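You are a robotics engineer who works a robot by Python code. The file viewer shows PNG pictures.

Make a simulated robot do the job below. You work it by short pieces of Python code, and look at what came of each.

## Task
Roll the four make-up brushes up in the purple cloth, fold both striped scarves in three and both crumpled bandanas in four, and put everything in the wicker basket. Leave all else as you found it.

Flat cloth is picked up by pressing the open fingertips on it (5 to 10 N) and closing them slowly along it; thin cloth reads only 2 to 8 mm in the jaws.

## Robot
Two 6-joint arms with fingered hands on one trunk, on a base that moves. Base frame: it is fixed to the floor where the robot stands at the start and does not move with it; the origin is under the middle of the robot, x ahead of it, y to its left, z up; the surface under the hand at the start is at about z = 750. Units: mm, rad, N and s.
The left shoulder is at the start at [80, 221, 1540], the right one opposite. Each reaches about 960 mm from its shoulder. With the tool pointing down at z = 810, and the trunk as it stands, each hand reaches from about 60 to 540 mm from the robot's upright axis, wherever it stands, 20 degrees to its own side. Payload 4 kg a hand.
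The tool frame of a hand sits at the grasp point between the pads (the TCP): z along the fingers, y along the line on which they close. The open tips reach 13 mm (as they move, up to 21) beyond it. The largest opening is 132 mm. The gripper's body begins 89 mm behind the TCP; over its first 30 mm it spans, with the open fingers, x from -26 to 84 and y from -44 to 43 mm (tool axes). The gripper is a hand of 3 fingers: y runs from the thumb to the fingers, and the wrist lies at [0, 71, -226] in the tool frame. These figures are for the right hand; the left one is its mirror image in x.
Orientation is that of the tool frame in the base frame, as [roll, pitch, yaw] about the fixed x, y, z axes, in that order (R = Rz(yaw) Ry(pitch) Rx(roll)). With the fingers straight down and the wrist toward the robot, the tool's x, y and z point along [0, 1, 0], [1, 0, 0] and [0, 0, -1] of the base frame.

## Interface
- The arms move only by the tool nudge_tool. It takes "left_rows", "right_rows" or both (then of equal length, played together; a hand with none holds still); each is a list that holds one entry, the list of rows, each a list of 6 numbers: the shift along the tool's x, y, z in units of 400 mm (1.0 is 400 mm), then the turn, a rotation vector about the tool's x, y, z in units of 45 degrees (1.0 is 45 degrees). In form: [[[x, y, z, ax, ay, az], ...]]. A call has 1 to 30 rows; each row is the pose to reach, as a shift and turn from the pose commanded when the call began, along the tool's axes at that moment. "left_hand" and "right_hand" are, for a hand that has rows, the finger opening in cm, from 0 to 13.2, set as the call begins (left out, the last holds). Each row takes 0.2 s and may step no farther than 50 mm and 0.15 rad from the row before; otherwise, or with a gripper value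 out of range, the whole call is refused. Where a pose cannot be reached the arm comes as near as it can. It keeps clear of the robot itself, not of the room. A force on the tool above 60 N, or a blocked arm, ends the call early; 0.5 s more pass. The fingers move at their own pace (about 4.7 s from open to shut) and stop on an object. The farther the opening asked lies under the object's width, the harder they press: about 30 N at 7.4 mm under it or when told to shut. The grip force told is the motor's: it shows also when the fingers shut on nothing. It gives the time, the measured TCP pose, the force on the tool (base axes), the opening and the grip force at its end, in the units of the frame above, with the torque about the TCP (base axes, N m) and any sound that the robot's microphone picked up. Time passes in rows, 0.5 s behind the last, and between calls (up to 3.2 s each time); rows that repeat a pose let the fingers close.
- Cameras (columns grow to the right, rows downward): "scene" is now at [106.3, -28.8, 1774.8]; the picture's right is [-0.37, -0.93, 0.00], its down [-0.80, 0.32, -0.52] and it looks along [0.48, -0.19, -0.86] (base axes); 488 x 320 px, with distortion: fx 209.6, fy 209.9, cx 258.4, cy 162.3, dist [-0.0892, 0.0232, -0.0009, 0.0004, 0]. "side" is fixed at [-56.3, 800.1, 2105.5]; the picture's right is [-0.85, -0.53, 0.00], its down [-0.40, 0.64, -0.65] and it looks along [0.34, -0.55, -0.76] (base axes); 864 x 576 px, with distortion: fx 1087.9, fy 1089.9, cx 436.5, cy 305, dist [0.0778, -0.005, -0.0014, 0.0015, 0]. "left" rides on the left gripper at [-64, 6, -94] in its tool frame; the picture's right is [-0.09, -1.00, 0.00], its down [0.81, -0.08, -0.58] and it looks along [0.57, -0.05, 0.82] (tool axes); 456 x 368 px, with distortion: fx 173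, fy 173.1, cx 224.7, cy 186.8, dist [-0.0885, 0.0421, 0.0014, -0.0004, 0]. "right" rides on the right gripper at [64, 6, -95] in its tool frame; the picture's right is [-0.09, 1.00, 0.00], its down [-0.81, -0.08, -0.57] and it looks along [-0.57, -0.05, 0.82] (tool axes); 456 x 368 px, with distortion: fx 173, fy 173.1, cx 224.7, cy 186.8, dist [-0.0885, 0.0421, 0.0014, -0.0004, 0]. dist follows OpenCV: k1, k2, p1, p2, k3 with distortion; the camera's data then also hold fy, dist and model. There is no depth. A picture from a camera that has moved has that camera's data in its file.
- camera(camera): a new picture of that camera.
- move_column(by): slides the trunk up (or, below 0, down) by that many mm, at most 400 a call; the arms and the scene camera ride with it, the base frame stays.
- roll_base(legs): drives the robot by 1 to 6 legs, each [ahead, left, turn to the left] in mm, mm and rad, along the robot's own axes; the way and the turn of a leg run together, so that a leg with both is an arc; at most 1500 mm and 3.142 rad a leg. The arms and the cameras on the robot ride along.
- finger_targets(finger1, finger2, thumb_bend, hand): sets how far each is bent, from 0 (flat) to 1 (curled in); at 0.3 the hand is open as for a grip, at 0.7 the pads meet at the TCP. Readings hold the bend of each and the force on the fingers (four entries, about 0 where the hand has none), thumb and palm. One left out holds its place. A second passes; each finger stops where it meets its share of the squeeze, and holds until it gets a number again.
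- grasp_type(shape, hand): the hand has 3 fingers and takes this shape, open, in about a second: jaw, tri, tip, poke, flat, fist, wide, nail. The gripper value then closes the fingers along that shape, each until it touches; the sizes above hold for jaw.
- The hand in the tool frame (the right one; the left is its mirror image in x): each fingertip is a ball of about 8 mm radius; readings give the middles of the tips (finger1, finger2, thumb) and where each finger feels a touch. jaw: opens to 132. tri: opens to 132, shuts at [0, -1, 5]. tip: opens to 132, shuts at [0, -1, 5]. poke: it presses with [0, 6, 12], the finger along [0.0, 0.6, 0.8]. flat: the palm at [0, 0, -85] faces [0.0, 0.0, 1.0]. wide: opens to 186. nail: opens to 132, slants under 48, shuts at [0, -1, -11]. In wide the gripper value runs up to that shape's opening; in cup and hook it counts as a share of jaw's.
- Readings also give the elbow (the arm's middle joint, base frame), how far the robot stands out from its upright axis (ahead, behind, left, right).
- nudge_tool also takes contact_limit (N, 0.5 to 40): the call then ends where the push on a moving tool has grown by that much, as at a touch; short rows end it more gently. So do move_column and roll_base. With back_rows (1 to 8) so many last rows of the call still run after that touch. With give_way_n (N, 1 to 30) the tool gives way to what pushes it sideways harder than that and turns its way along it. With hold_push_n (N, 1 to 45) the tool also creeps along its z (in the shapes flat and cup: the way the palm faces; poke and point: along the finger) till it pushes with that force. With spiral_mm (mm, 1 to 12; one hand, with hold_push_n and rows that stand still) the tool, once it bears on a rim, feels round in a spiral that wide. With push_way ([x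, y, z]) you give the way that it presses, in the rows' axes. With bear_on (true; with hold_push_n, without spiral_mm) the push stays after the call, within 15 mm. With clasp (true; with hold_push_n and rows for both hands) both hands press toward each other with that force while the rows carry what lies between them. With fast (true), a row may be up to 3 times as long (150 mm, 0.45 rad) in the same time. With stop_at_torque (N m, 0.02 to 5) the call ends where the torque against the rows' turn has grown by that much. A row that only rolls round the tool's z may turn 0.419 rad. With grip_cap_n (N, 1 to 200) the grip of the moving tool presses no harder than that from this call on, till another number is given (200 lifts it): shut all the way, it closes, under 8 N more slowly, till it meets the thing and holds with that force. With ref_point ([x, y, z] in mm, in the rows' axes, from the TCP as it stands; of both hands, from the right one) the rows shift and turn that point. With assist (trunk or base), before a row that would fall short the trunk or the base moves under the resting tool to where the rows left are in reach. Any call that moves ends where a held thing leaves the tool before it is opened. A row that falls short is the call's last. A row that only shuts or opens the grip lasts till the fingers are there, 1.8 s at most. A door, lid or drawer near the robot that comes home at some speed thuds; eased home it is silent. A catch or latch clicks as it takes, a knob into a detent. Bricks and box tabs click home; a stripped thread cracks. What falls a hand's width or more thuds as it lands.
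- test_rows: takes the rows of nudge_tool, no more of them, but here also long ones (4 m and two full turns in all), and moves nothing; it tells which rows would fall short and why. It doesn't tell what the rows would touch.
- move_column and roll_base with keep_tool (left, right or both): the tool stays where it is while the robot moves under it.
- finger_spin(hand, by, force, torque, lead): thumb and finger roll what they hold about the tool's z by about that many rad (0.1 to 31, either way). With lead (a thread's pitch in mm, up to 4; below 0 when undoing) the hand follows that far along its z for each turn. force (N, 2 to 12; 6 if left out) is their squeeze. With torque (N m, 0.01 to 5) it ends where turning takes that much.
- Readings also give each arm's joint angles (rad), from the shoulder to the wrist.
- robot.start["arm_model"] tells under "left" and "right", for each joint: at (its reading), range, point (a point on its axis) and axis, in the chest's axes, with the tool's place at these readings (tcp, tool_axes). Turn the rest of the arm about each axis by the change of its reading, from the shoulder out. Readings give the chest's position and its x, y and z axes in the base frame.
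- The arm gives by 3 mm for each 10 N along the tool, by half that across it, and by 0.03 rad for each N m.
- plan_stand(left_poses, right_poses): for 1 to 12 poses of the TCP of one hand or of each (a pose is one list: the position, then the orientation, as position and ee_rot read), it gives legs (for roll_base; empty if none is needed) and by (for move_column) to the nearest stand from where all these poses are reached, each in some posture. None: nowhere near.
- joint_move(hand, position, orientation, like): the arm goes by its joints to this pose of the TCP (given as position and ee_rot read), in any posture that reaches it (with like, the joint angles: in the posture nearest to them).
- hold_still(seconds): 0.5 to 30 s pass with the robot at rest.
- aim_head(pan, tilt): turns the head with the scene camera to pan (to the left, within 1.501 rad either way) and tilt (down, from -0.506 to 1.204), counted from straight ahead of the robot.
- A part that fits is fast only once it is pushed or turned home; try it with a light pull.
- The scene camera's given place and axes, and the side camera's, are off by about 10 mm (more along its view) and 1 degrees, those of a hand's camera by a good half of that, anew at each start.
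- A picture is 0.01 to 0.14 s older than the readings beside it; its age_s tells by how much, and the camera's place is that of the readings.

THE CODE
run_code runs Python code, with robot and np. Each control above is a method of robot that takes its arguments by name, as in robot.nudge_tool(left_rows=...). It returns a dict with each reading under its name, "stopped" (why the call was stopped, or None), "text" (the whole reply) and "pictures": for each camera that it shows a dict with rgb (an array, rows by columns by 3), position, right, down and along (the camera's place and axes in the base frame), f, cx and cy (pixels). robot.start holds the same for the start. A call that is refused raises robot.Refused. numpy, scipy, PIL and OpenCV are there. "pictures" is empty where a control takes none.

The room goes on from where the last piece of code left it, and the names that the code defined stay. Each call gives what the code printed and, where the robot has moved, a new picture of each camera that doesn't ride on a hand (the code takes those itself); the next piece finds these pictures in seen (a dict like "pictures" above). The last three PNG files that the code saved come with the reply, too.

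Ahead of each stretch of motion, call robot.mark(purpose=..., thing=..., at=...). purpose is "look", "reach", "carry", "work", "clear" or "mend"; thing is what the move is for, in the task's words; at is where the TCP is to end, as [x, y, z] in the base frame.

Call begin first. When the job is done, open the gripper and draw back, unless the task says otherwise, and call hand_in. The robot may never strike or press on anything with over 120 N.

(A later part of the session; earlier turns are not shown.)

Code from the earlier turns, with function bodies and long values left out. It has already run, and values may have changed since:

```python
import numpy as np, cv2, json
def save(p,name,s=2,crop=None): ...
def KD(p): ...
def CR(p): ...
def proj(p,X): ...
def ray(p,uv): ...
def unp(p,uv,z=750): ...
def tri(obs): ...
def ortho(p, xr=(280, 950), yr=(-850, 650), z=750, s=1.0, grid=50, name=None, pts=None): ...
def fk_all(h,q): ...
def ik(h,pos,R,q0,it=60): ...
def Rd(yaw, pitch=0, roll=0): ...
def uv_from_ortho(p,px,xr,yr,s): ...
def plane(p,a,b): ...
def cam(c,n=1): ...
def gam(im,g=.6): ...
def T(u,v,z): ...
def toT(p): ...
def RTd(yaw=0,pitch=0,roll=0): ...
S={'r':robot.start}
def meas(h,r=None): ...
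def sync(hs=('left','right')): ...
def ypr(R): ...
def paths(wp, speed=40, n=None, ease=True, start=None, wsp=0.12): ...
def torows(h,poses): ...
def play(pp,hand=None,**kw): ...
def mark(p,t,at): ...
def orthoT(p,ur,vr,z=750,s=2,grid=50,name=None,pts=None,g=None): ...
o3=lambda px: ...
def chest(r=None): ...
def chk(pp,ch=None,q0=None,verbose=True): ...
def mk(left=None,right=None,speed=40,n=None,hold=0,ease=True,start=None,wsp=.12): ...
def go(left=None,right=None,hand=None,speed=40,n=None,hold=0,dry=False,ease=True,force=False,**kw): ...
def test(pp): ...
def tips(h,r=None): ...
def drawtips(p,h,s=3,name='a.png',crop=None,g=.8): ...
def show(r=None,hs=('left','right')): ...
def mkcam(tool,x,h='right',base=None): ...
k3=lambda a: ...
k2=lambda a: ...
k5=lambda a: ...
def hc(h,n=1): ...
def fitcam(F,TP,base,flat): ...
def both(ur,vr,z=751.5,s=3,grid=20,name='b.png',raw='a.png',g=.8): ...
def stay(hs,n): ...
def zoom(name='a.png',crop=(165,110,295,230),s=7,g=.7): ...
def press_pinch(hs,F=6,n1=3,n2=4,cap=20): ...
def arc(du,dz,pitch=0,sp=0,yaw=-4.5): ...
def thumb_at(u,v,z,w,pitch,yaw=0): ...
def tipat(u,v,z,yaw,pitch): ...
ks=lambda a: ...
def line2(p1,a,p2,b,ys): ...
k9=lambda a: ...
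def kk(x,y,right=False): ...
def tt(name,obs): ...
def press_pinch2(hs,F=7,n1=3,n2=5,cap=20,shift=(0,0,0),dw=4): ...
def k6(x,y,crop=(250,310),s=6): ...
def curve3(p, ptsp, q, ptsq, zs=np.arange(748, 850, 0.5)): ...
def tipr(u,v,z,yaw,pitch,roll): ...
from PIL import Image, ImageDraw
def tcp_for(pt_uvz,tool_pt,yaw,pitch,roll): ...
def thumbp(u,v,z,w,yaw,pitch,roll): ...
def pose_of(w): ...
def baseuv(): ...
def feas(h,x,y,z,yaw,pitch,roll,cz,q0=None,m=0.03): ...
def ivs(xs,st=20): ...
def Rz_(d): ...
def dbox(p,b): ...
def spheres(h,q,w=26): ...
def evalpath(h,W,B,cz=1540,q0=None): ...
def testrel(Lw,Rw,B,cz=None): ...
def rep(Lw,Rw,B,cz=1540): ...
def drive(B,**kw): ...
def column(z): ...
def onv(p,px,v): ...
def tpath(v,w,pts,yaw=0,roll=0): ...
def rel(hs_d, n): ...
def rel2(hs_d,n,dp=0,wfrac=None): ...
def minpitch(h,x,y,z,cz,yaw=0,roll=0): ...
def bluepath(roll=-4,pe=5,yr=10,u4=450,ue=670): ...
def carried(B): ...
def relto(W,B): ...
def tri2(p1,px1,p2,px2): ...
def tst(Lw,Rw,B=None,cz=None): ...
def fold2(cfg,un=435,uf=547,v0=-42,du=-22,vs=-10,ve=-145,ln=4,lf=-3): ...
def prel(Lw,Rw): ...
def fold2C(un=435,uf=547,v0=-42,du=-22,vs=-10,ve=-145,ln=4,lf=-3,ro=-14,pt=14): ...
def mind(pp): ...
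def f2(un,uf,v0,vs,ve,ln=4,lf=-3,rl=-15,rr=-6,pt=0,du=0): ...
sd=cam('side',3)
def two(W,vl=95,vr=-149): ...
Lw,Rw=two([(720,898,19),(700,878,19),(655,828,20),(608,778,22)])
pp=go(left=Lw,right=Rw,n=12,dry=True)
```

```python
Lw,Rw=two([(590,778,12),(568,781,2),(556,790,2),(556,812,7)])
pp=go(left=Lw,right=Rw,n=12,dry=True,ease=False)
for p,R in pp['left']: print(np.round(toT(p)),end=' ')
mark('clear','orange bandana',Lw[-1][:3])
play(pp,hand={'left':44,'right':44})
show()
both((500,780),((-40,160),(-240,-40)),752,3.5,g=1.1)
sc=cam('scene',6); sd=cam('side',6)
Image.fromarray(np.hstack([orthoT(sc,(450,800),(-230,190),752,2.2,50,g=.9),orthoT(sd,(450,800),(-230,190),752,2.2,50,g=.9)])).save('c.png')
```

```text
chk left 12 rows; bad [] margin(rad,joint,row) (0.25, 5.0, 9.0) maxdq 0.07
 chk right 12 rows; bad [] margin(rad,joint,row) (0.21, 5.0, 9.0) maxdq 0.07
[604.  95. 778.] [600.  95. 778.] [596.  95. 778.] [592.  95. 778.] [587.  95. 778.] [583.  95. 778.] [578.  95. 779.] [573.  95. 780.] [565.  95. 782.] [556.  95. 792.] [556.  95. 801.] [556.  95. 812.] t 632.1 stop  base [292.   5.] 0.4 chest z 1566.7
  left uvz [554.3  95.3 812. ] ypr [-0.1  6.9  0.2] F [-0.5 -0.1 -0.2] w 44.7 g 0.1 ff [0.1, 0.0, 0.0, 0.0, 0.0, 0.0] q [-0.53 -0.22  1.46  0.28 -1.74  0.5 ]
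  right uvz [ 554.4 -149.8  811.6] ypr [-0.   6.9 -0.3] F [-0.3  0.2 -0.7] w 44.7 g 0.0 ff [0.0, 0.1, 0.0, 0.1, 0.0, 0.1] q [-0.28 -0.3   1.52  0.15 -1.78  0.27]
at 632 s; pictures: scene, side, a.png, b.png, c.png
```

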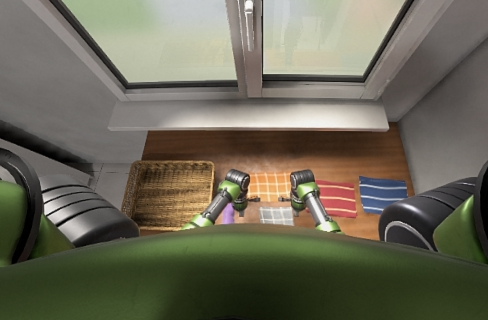

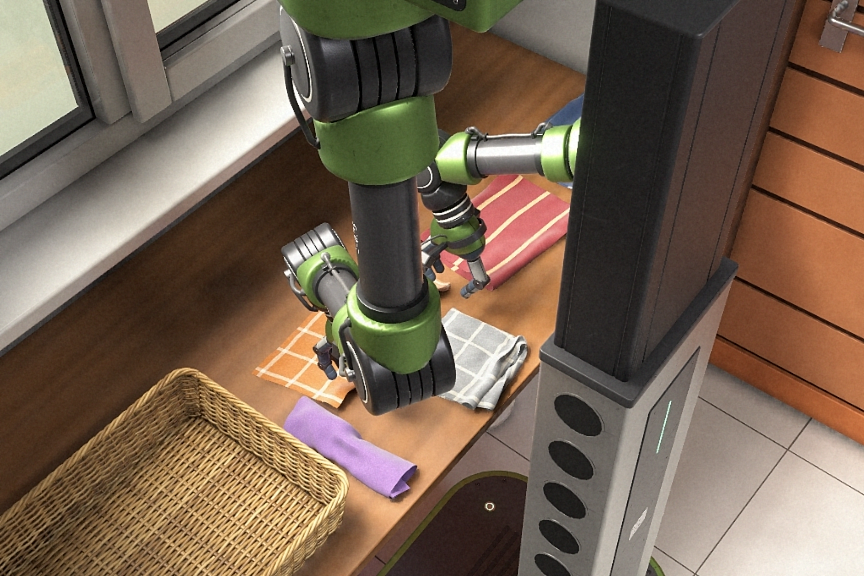

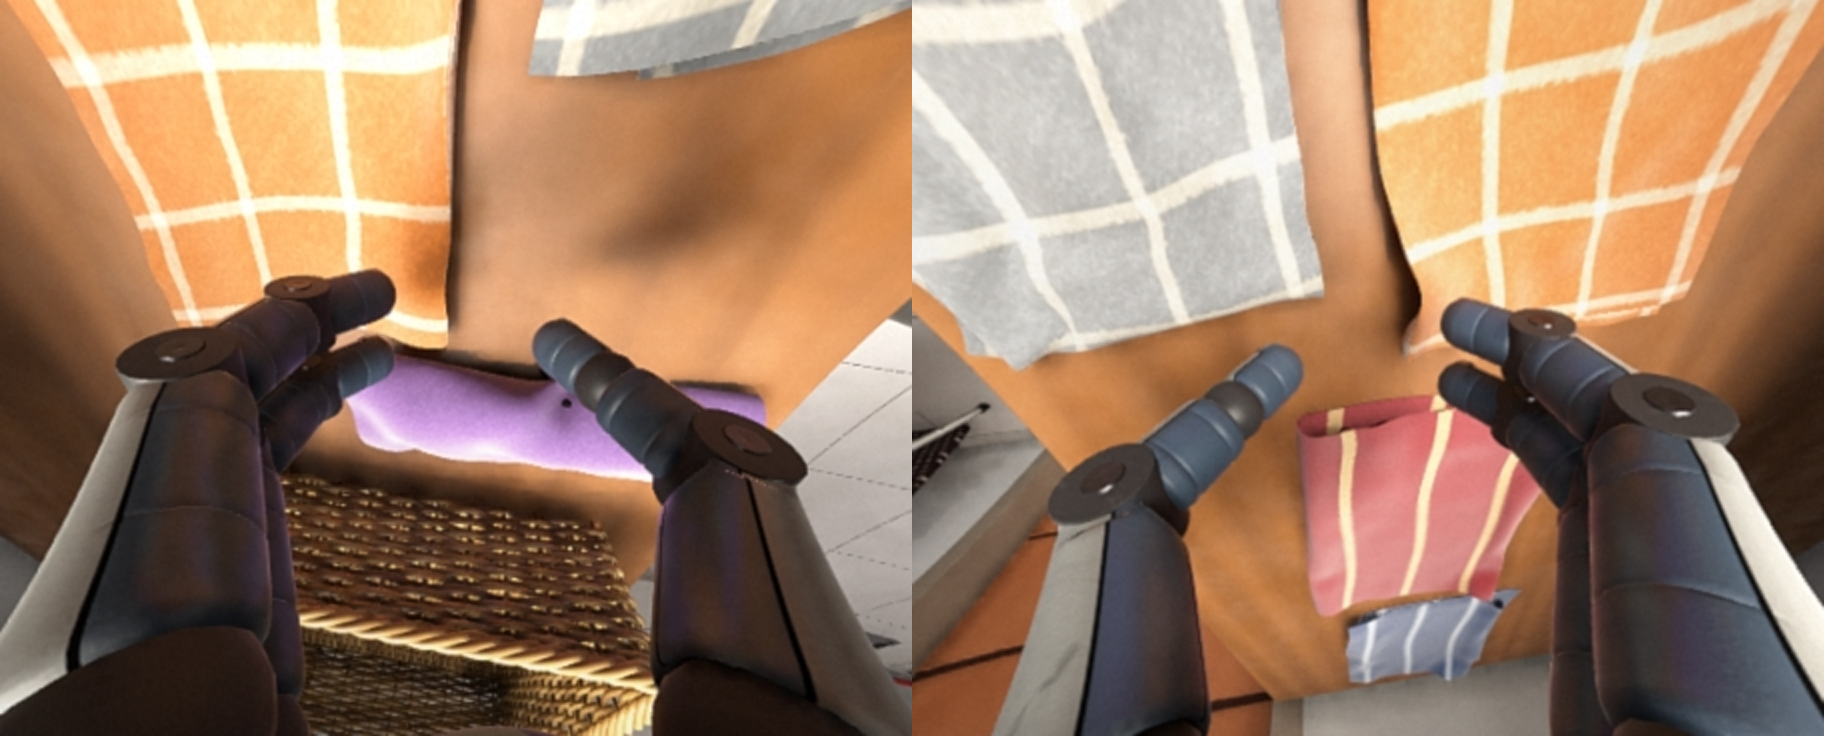

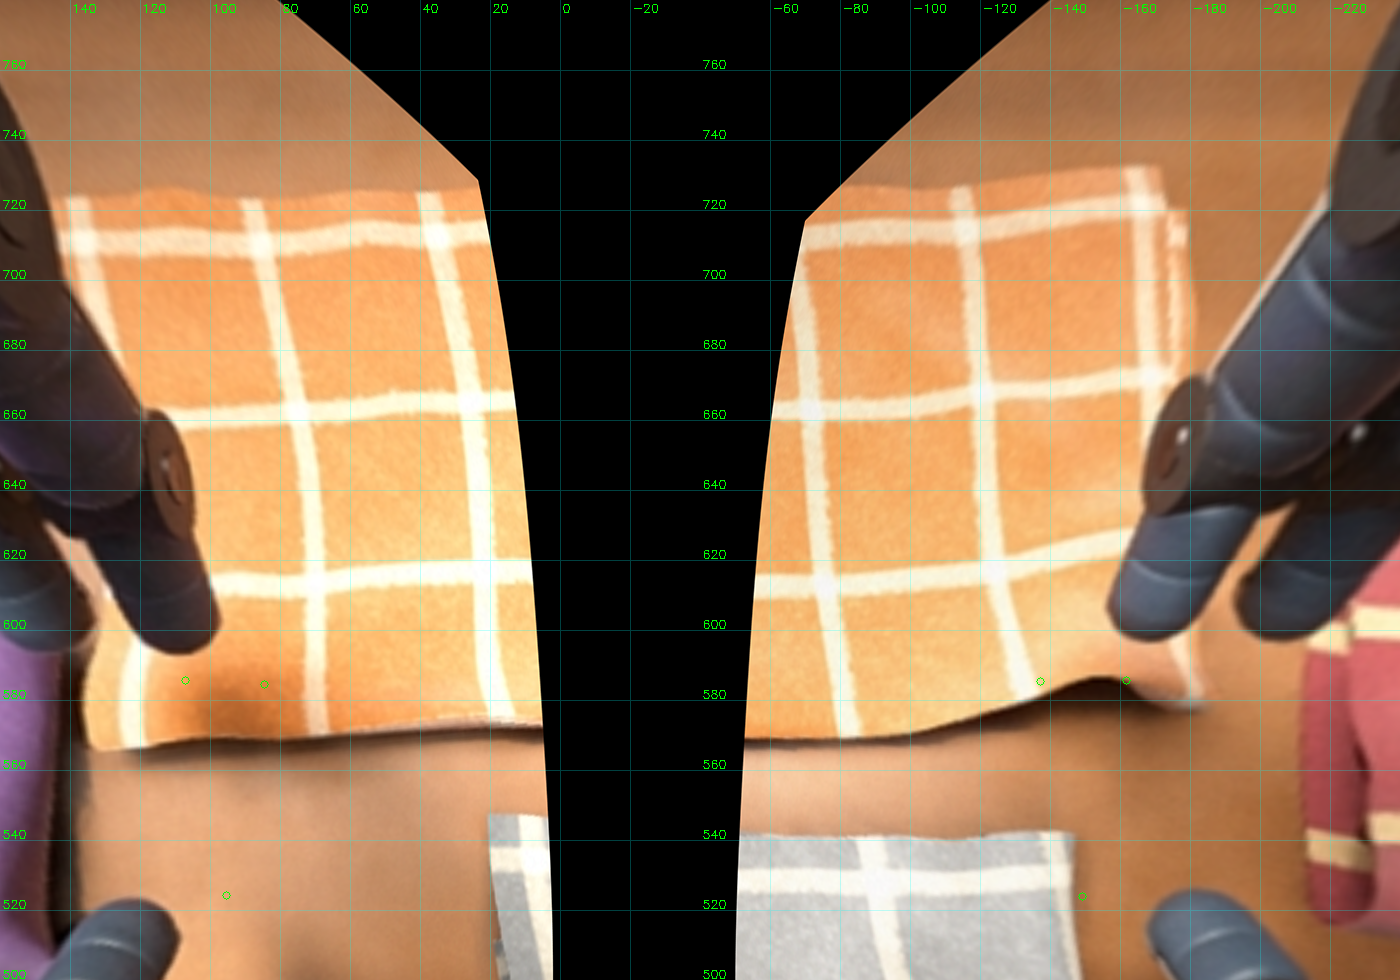

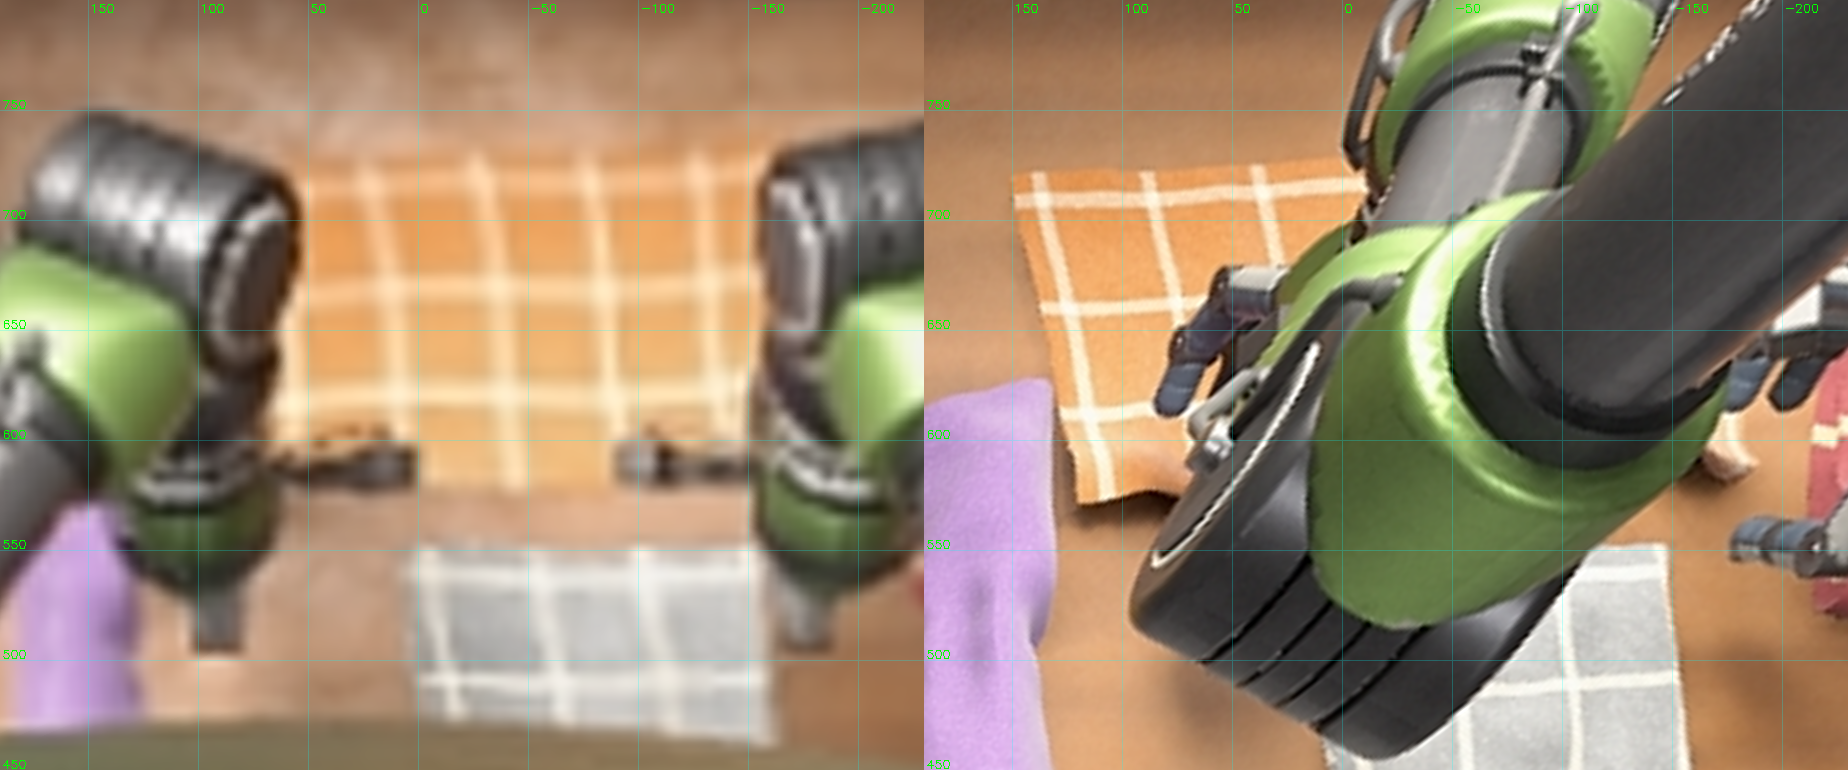

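```python
Lw=[(560,75,822,-35,8,-3),(582,20,815,-70,7,-3),(601,-25,792,-86,4,-1)]
Rw=[(630,-125,822,-35,5,0),(685,-65,815,-70,-1,-1),(696,-17,792,-86,-3,-1)]
pp=go(left=Lw,right=Rw,n=14,dry=True); print(mind(pp)); test(pp);
```

```text
chk left 14 rows; bad [] margin(rad,joint,row) (0.17, 5.0, 6.0) maxdq 0.14
 chk right 14 rows; bad [] margin(rad,joint,row) (0.22, 5.0, 1.0) maxdq 0.11
[ 76  81  91 107 101  94  67  42  23  20  35  44  39  36]
test 14 rows: ['every row is in reach']
at 632 s; pictures: scene, side
```

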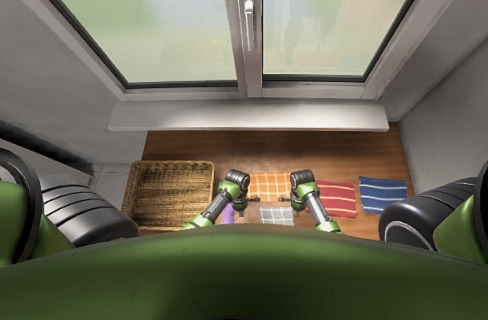

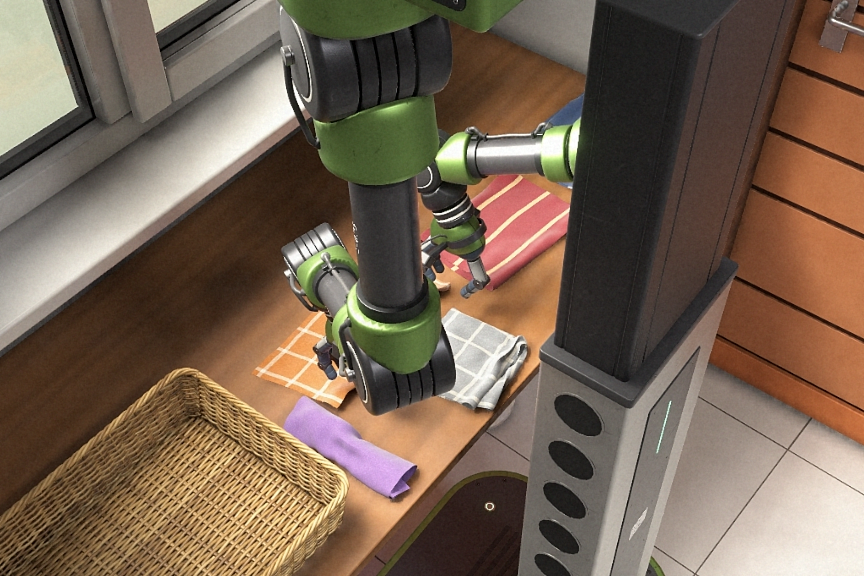

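```python
N,F=f2(601,696,-21,45,-70)
print(tst(Lw+N[1:],Rw+F[1:]))
mark('reach','orange bandana',Lw[-1][:3])
play(pp)
show()
both((540,760),((-200,170),(-200,170)),753,2.4,g=1.1)
```

```text
['left hand would fall short: row 3, 5, 6, 7 (row 3: the arm would meet the other arm; short by 24.0 mm and 0.122 rad; no clear posture reaches the last', 'right hand would fall short: row 3, 4, 5 (row 3: the arm would meet the other arm; short by 18.0 mm and 0.087 rad; another posture of the arm reaches ']
STOPPED stopped in row 14 (left hand): the arm was blocked (arm near the other arm); the commanded pose is now the measured one
t 635.2 stop stopped in row 14 (left hand): the arm was blocked (arm near the other arm); the commanded pose is now the mea base [292.   5.] 0.4 chest z 1566.7
  left uvz [583.4   9.4 810.2] ypr [-74.4   6.   -2.4] F [-0.3 -0.2 -0.3] w 44.7 g 0.0 ff [0.0, 0.0, 0.0, 0.0, 0.1, 0.0] q [-0.92  0.    1.22 -0.29 -1.79 -0.32]
  right uvz [685.9 -53.8 810.5] ypr [-74.3  -1.6  -1.3] F [-0.1  0.3 -0.7] w 44.7 g 0.0 ff [0.0, 0.1, 0.0, 0.0, 0.1, 0.1] q [-0.28  0.02  1.19  0.71 -1.31  1.37]
  extra {'stops so far': 1}
at 635 s; pictures: scene, side, a.png, b.png
```

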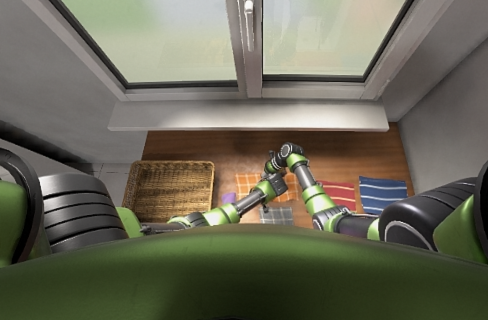

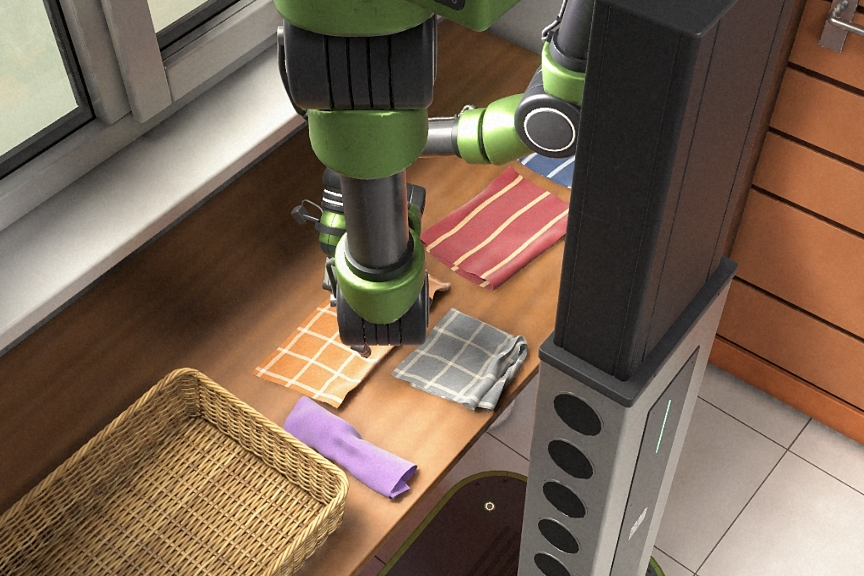

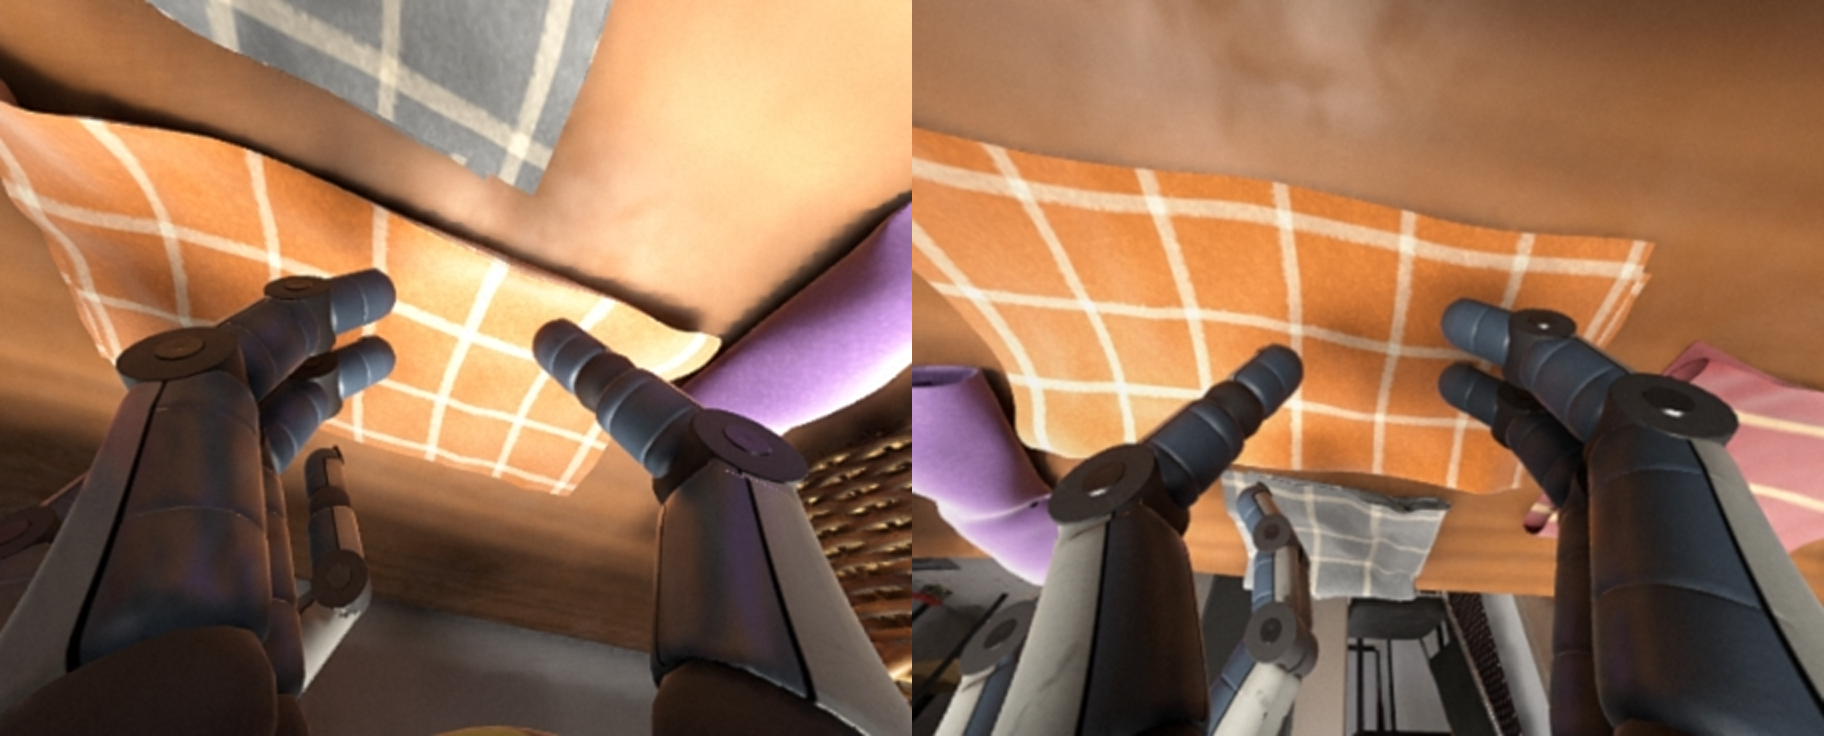

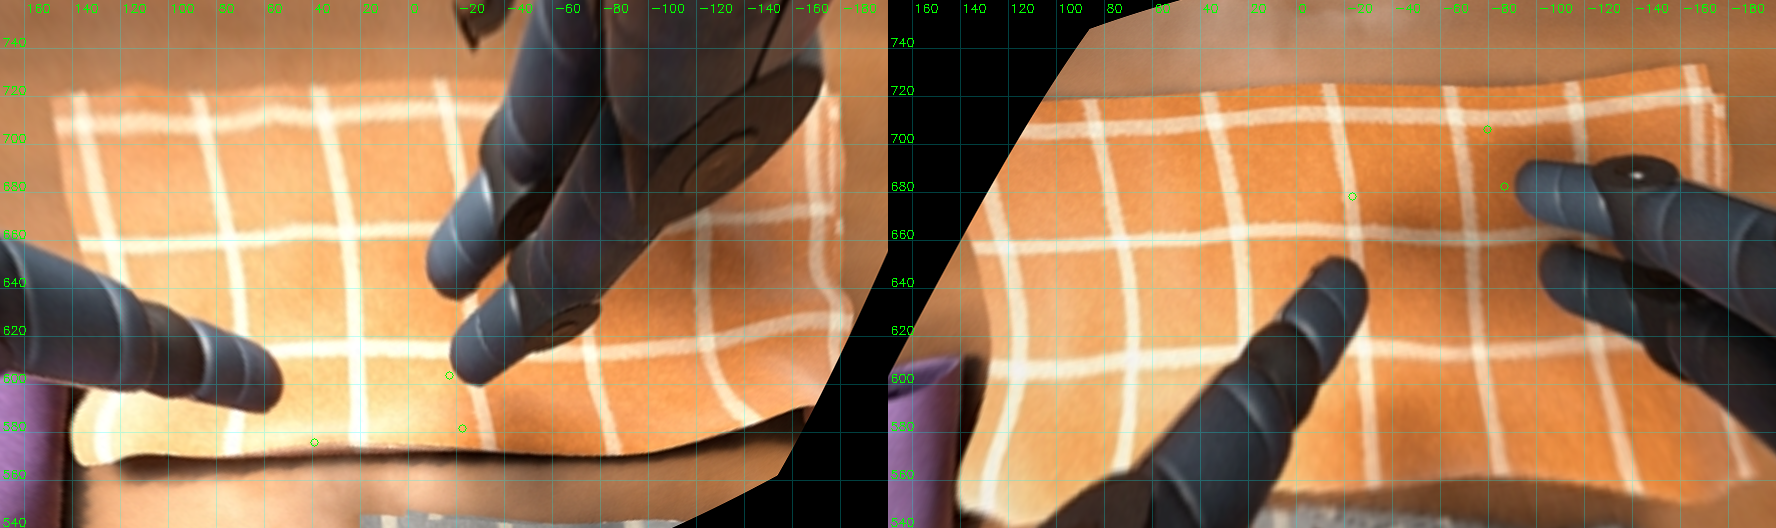

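```python
print(S['r']['text'][:1500])
N,F=f2(601,696,-21,45,-70)
N=[(583,9,810,-74,6,-2.4)]+[(u,v,z,-86,p,r) for u,v,z,y,p,r in N]; F=[(686,-54,810,-74,-1.6,-1.3)]+[(u,v,z,-86,p,r) for u,v,z,y,p,r in F]
for B in ((292,-60,0.5),(292,-120,0.5),(320,-60,0.5),(320,-120,0.5),(310,-60,10),(310,-120,10),(310,0,15),(310,-60,20)):
    print(B,tst(N,F,B))
```

```text
t: 635.2
left_position: [581.6, -47.0, 810.2]
left_ee_rot: [3.073, -0.089, 0.181]
left_contact_force: [-0.3, -0.2, -0.3]
left_torque: [0.06, -0.04, 0.0]
left_grip_width: 44.7
left_grasp_force: 0.0
left_shape: jaw
left_bend: [0.57, 0.57, 0.56]
left_finger forces: [0.0, 0.0, 0.0, 0.0, 0.1, 0.0]
left_fingertips: [[-10.9, 29.9, 4.7], [11.8, 30.8, 4.5], [0.0, -30.8, 3.8]]
left_joint angles: [-0.925, 0.002, 0.0, 1.222, -0.293, -1.789, -0.325]
left_elbow: [408.0, 158.0, 1192.0]
right_position: [677.5, -119.8, 810.5]
right_ee_rot: [3.128, 0.033, 0.176]
right_contact_force: [-0.1, 0.3, -0.7]
right_torque: [-0.05, 0.02, 0.0]
right_grip_width: 44.7
right_grasp_force: 0.0
right_shape: jaw
right_bend: [0.57, 0.57, 0.56]
right_finger forces: [0.0, 0.1, 0.0, 0.0, 0.1, 0.1]
right_fingertips: [[12.6, 30.6, 4.2], [-12.1, 30.7, 5.4], [0.6, -31.2, 3.3]]
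right_joint angles: [-0.276, 0.024, 0.0, 1.189, 0.712, -1.314, 1.367]
right_elbow: [394.0, -241.0, 1193.0]
left joints allow a turn about the tool's z of: [2.443, -3.316]
right joints allow a turn about the tool's z of: [0.873, -1.92]
trunk travel left (down, up): [-819.0, 21.0]
robot x, y, heading: [290.7, -23.1, -0.09]
stands out: [490.0, 290.0, 320.0, 310.0]
chest position: [289.6, -22.4, 1566.7]
chest axes: [[0.9958, -0.0916, -0.0008], [0.0916, 0.9958, -0.0001], [0.0008, 0.0, 1.0]]
head pan, tilt: [0.0, 1.199]
stops so far: 1
stopped in row 14 (left hand): the arm was blocked (arm near the other arm); the commanded pose is now the measured on
(292, -60, 0.5) ['left hand would fall short: row 2, 7, 8, 9 (row 2: the arm would meet the other arm; short by 10.0 mm and 0.052 rad; the last pose is in reach with th', 'right hand would fall short: row 3, 4 (row 3: the arm would meet the other arm; short by 15.0 mm and 0.0 rad; another posture of the arm reaches the l']
(292, -120, 0.5) ['every row is in reach']
(320, -60, 0.5) ['left hand would fall short: row 2, 7, 8, 9 (row 2: the arm would meet the other arm; short by 6.0 mm and 0.035 rad; another posture of the arm reaches', 'right hand would fall short: row 3 (row 3: the arm would meet the other arm; short by 15.0 mm and 0.0 rad; another posture of the arm reaches the last']
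(320, -120, 0.5) ['every row is in reach']
(310, -60, 10) ['left hand would fall short: row 7, 8, 9 (row 7: the arm would meet the other arm; short by 24.0 mm and 0.035 rad; no clear posture reaches the last po']
(310, -120, 10) ['every row is in reach']
(310, 0, 15) ['left hand would fall short: row 2, 7, 8, 9 (row 2: the arm would meet the other arm; short by 24.0 mm and 0.122 rad; no clear posture reaches the last', 'right hand would fall short: row 2 (row 2: the arm would meet the other arm; short by 11.0 mm and 0.052 rad; another posture of the arm reaches the la']
(310, -60, 20) ['left hand would fall short: row 7, 8, 9 (row 7: the arm would meet the other arm; short by 34.0 mm and 0.035 rad; no clear posture reaches the last po']
at 635 s; pictures: scene, side
```

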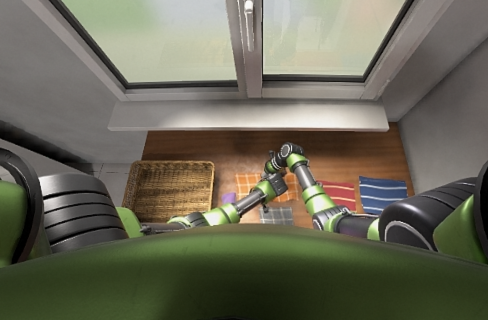

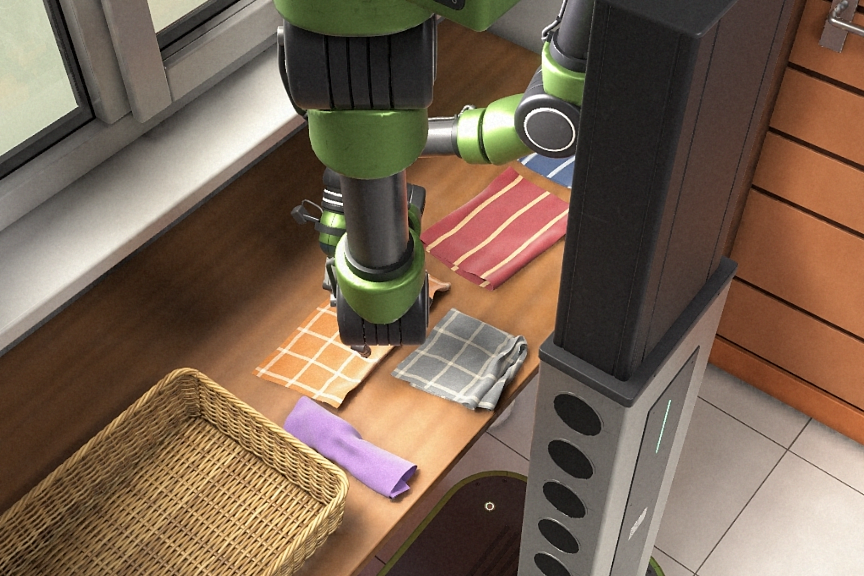

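```python
for B in ((300,-120,0.5),(300,-160,0.5),(300,-200,0.5)):
  for d in (0,8,16):
    N,F=f2(601+d,696,-21,35,-80)
    N=[(583,9,810,-74,6,-2.4)]+[(u,v,z,-86,p,r) for u,v,z,y,p,r in N]; F=[(686,-54,810,-74,-1.6,-1.3)]+[(u,v,z,-86,p,r) for u,v,z,y,p,r in F]
    print(B,d,[t[:110] for t in tst(N,F,B)])
  rep(N,F,B,1566.7)
```

```text
(300, -120, 0.5) 0 ['left hand would fall short: row 9 (row 9: the arm would meet the other arm; short by 22.0 mm and 0.035 rad; an']
(300, -120, 0.5) 8 ['left hand would fall short: row 8, 9 (row 8: the arm would meet the other arm; short by 24.0 mm and 0.0 rad; a']
(300, -120, 0.5) 16 ['left hand would fall short: row 2, 7, 8, 9 (row 2: the arm would meet the other arm; short by 8.0 mm and 0.035', 'right hand would fall short: row 3, 4 (row 3: the arm would meet the other arm; short by 17.0 mm and 0.0 rad; ']
  left ok 111111111 mg [0.32, 0.4, 0.47, 0.39, 0.37, 0.41, 0.46, 0.44, 0.38] clear []
  right ok 111111111 mg [0.91, 0.74, 0.51, 0.99, 0.83, 0.96, 0.83, 0.92, 0.91] clear []
(300, -160, 0.5) 0 ['right hand would fall short: row 3 (row 3: the arm is stretched; short by 5.0 mm and 0.0 rad; the last pose is']
(300, -160, 0.5) 8 ['right hand would fall short: row 3 (row 3: the arm is stretched; short by 5.0 mm and 0.0 rad; the last pose is']
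(300, -160, 0.5) 16 ['left hand would fall short: row 8, 9 (row 8: the arm would meet the other arm; short by 21.0 mm and 0.0 rad; a', 'right hand would fall short: row 3 (row 3: the arm is stretched; short by 5.0 mm and 0.0 rad; the last pose is']
  left ok 111111111 mg [0.38, 0.45, 0.52, 0.45, 0.44, 0.47, 0.49, 0.46, 0.4] clear []
  right ok 110000000 mg [0.85, 0.55, 0.07, 0.0, 0.0, 0.0, 0.0, 0.0, 0.0] clear [(48, 'wr'), (33, 'wr')]
(300, -200, 0.5) 0 ['right hand would fall short: row 2, 3 (row 2: the arm is stretched; short by 5.0 mm and 0.017 rad; the last po']
(300, -200, 0.5) 8 ['right hand would fall short: row 2, 3 (row 2: the arm is stretched; short by 5.0 mm and 0.017 rad; the last po']
(300, -200, 0.5) 16 ['right hand would fall short: row 2, 3 (row 2: the arm is stretched; short by 5.0 mm and 0.017 rad; the last po']
  left ok 111111111 mg [0.47, 0.52, 0.58, 0.53, 0.51, 0.54, 0.54, 0.49, 0.44] clear []
  right ok 100111111 mg [0.7, 0.25, 0.4, 0.65, 0.78, 0.76, 0.51, 0.7, 0.92] clear []
at 635 s; pictures: scene, side
```

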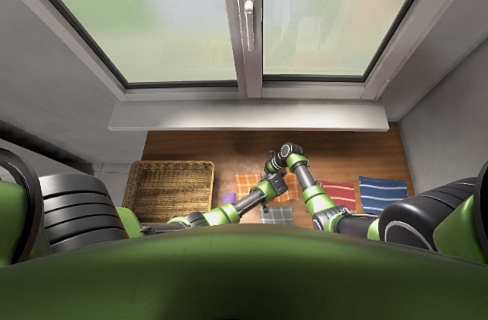

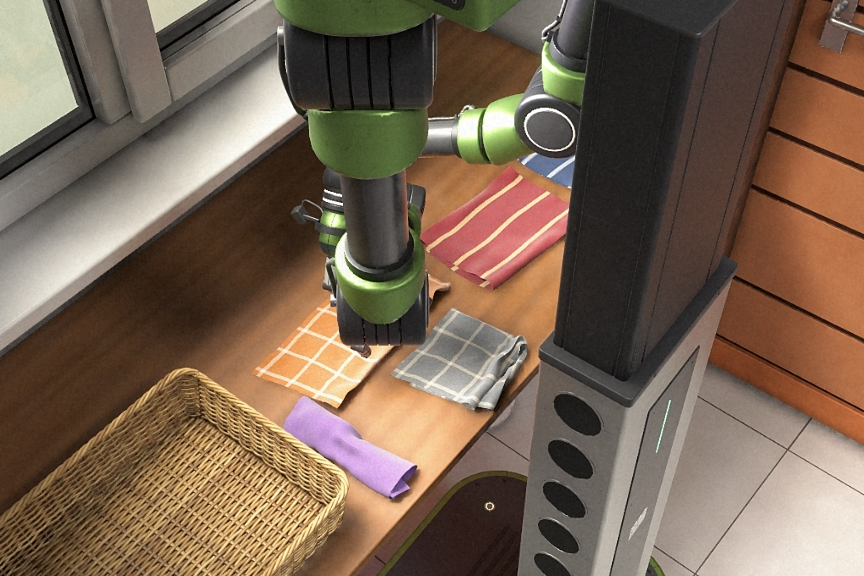

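```python
for B in ((320,-150,0.5),(320,-165,0.5),(315,-160,5)):
  for d in (0,8,16):
    N,F=f2(601+d,696,-21,45,-70)
    N=[(583,9,810,-74,6,-2.4)]+[(u,v,z,-86,p,r) for u,v,z,y,p,r in N]; F=[(686,-54,810,-74,-1.6,-1.3)]+[(u,v,z,-86,p,r) for u,v,z,y,p,r in F]
    F[2]=F[2][:2]+(763,)+F[2][3:]
    print(B,d,[t[:110] for t in tst(N,F,B)])
  rep(N,F,B,1566.7)
```

```text
(320, -150, 0.5) 0 ['every row is in reach']
(320, -150, 0.5) 8 ['every row is in reach']
(320, -150, 0.5) 16 ['left hand would fall short: row 8 (row 8: the arm would meet the other arm; short by 12.0 mm and 0.0 rad; anot']
  left ok 111111111 mg [0.36, 0.42, 0.48, 0.43, 0.45, 0.47, 0.47, 0.44, 0.39] clear []
  right ok 111111111 mg [0.96, 0.72, 0.4, 0.95, 0.76, 0.96, 0.8, 0.91, 0.98] clear []
(320, -165, 0.5) 0 ['every row is in reach']
(320, -165, 0.5) 8 ['every row is in reach']
(320, -165, 0.5) 16 ['every row is in reach']
  left ok 111111111 mg [0.39, 0.44, 0.51, 0.46, 0.48, 0.5, 0.49, 0.45, 0.4] clear []
  right ok 110000000 mg [0.91, 0.65, 0.18, 0.0, 0.0, 0.0, 0.0, 0.0, 0.0] clear [(58, 'wr'), (35, 'wr'), (23, 'wr')]
(315, -160, 5) 0 ['every row is in reach']
(315, -160, 5) 8 ['every row is in reach']
(315, -160, 5) 16 ['left hand would fall short: row 8 (row 8: the arm would meet the other arm; short by 11.0 mm and 0.0 rad; anot']
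  left ok 111111111 mg [0.38, 0.44, 0.51, 0.45, 0.45, 0.48, 0.5, 0.46, 0.41] clear []
  right ok 111111111 mg [0.98, 0.76, 0.48, 0.97, 0.73, 0.93, 0.83, 0.94, 0.99] clear []
at 635 s; pictures: scene, side
```

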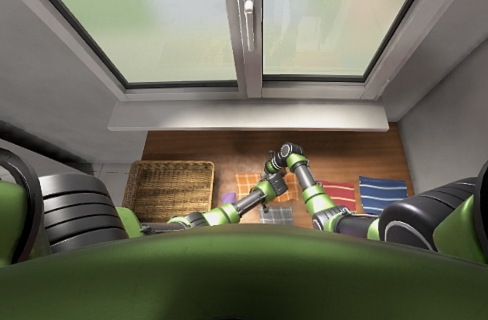

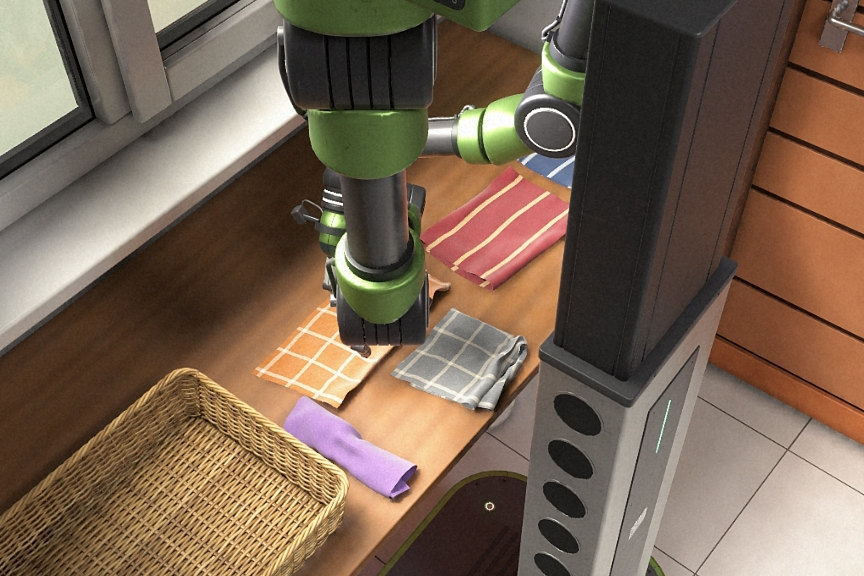

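```python
mark('reach','orange bandana',(601,-25,792))
r=drive((318,-150,2),keep_tool='both'); print(r['stopped'])
show()
Lw=[(601,-25,790,-86,4,-1)]; Rw=[(696,-17,790,-86,-3,-1)]
pp=go(left=Lw,right=Rw,n=5,dry=True); print(mind(pp)); rr=test(pp)
N,F=f2(601,696,-21,45,-70); N=[(u,v,z,-86,p,r) for u,v,z,y,p,r in N]; F=[(u,v,z,-86,p,r) for u,v,z,y,p,r in F]
t=tst(N,F); print(t)
if 'every' in rr['text'] and 'every' in t[0]:
    play(pp); show()
both((540,760),((-200,170),(-200,170)),753,2.4,g=1.1)
```

```text
None
t 639.5 stop  base [ 316. -155.] 1.6 chest z 1566.7
  left uvz [584.2   7.7 810.2] ypr [-74.3   6.1  -2.6] F [-0.5 -0.6  0.2] w 44.7 g 0.0 ff [0.0, 0.1, 0.0, 0.0, 0.0, 0.1] q [-0.6  -0.31  1.52 -0.46 -1.65 -0.62]
  right uvz [686.2 -56.1 810. ] ypr [-74.2  -1.7  -1.2] F [-0.8 -0.1 -0.2] w 44.7 g 0.0 ff [0.0, 0.0, 0.0, 0.0, 0.0, 0.0] q [-0.65  0.16  1.02  0.75 -1.04  1.64]
  extra {'stops so far': 1}
 chk left 5 rows; bad [] margin(rad,joint,row) (0.37, 5.0, 0.0) maxdq 0.05
 chk right 5 rows; bad [] margin(rad,joint,row) (0.71, 3.0, 4.0) maxdq 0.07
[43 43 40 37 36]
test 5 rows: ['every row is in reach']
['every row is in reach']
t 641.8 stop  base [ 316. -155.] 1.6 chest z 1566.7
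  left uvz [601.6 -25.7 789.8] ypr [-86.1   4.   -1. ] F [-0.6  0.   0.4] w 44.7 g 0.2 ff [0.0, 0.0, 0.0, 0.1, 0.0, 0.1] q [-0.72 -0.2   1.35 -0.52 -1.61 -0.69]
  right uvz [696.3 -16.8 789.8] ypr [-86.1  -2.9  -1.1] F [-0.9 -0.2  0.1] w 44.7 g 0.0 ff [0.0, 0.0, 0.1, 0.1, 0.0, 0.1] q [-0.72  0.28  0.78  0.8  -0.8   1.76]
  extra {'stops so far': 1}
at 642 s; pictures: scene, side, a.png, b.png
```

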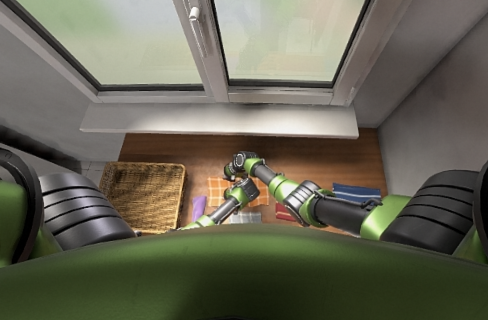

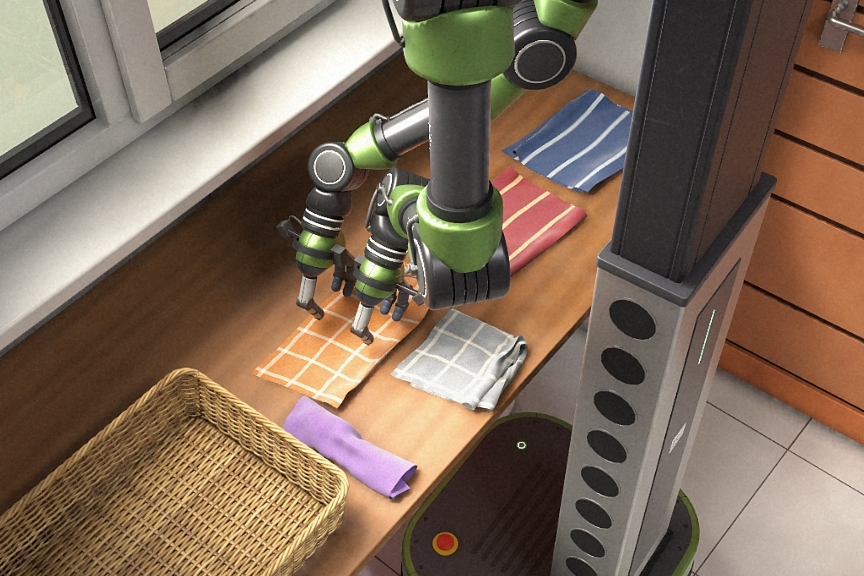

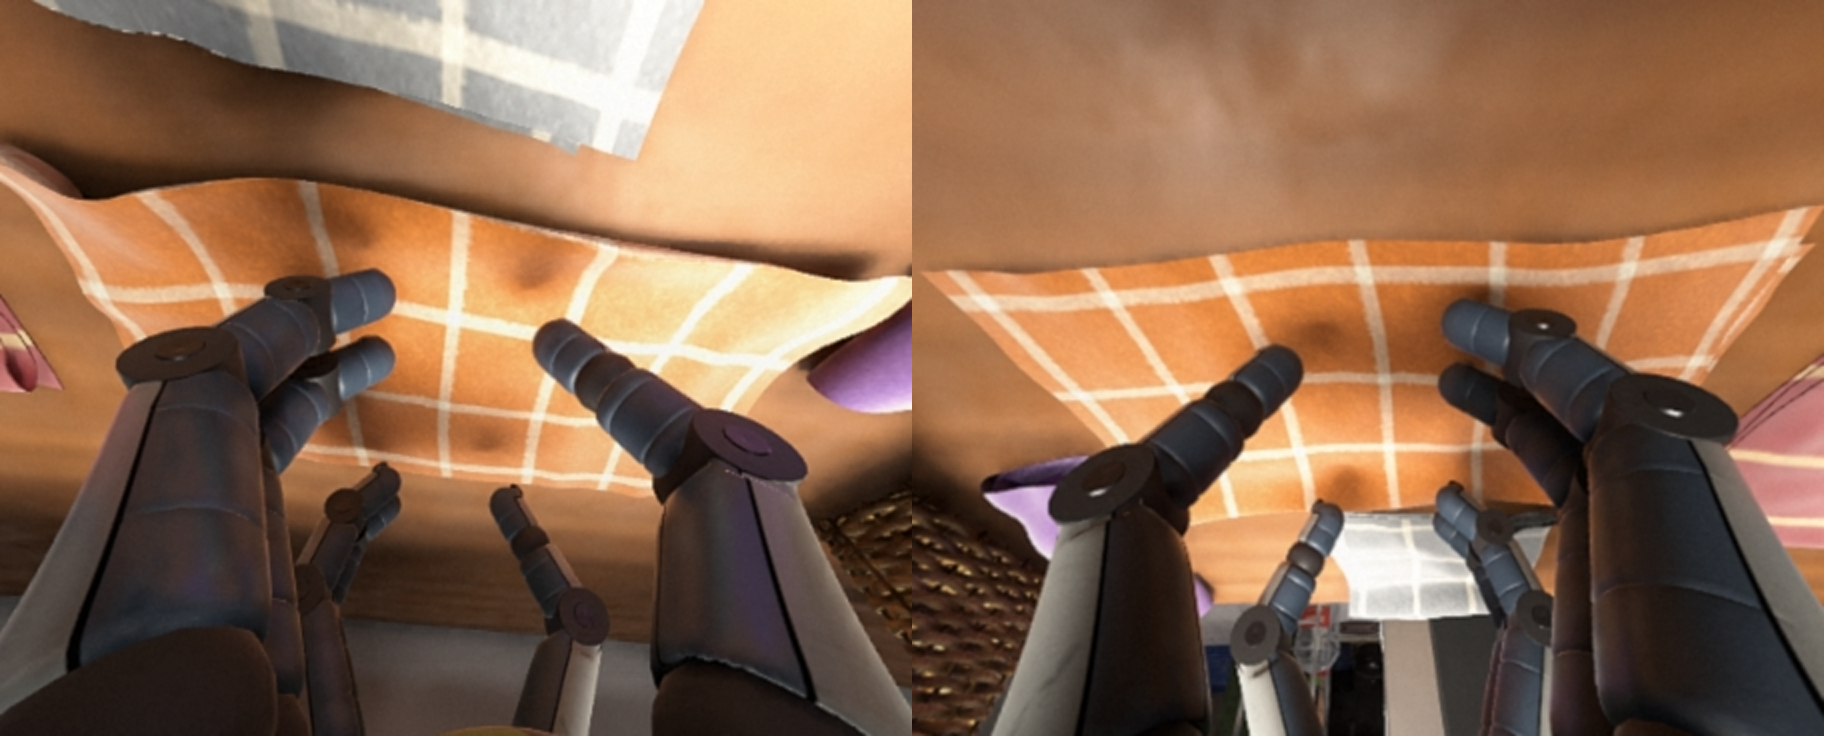

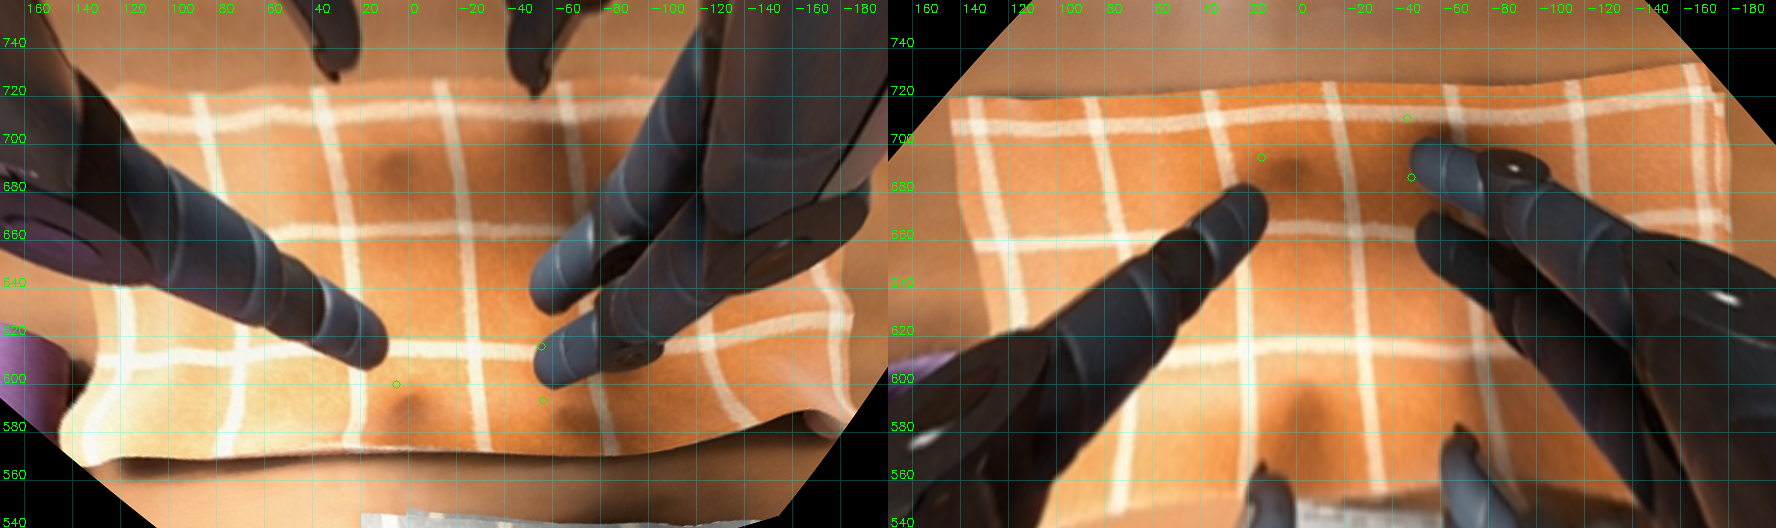

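```python
Lw=[(601,-25,769,-86,4,-1)]; Rw=[(695,-18,769,-86,-3,-1)]
mark('reach','orange bandana',Lw[-1][:3])
go(left=Lw,right=Rw,n=3)
show()
mark('work','orange bandana',Lw[-1][:3])
press_pinch(['left','right'],F=8,n1=3,n2=9)
both((540,760),((-200,170),(-200,170)),753,2.4,g=1.1)
```

```text
t 642.8 stop  base [ 316. -155.] 1.6 chest z 1566.7
  left uvz [601.2 -25.3 769.6] ypr [-86.1   4.   -1. ] F [-0.5 -1.   0.3] w 44.7 g 0.1 ff [0.0, 0.0, 0.0, 0.1, 0.0, 0.0] q [-0.72 -0.17  1.25 -0.52 -1.55 -0.66]
  right uvz [695.2 -18.  768.9] ypr [-86.1  -2.9  -1.1] F [-0.6  0.6  0.1] w 44.7 g 0.0 ff [0.0, 0.0, 0.0, 0.0, 0.1, 0.0] q [-0.72  0.35  0.59  0.9  -0.72  1.64]
  extra {'stops so far': 1}
t 648.7 stop  base [ 316. -155.] 1.6 chest z 1566.8
  left uvz [603.3 -27.4 765.5] ypr [-86.2   4.2  -1.1] F [ 0.1 -0.6  8.7] w 0.2 g 19.9 ff [0.0, 0.0, 0.1, 0.0, 0.0, 0.0] q [-0.72 -0.15  1.22 -0.52 -1.53 -0.65]
  right uvz [695.4 -17.  764.7] ypr [-86.1  -2.9  -1. ] F [-1.2 -0.5  8. ] w 1.1 g 20.2 ff [0.1, 0.0, 0.1, 0.1, 0.0, 0.1] q [-0.72  0.39  0.51  0.94 -0.7   1.58]
  extra {'left_mean force': [-0.14, -0.64, 7.59], 'right_mean force': [-1.64, -0.3, 7.23], 'stops so far': 1}
at 649 s; pictures: scene, side, a.png, b.png
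```

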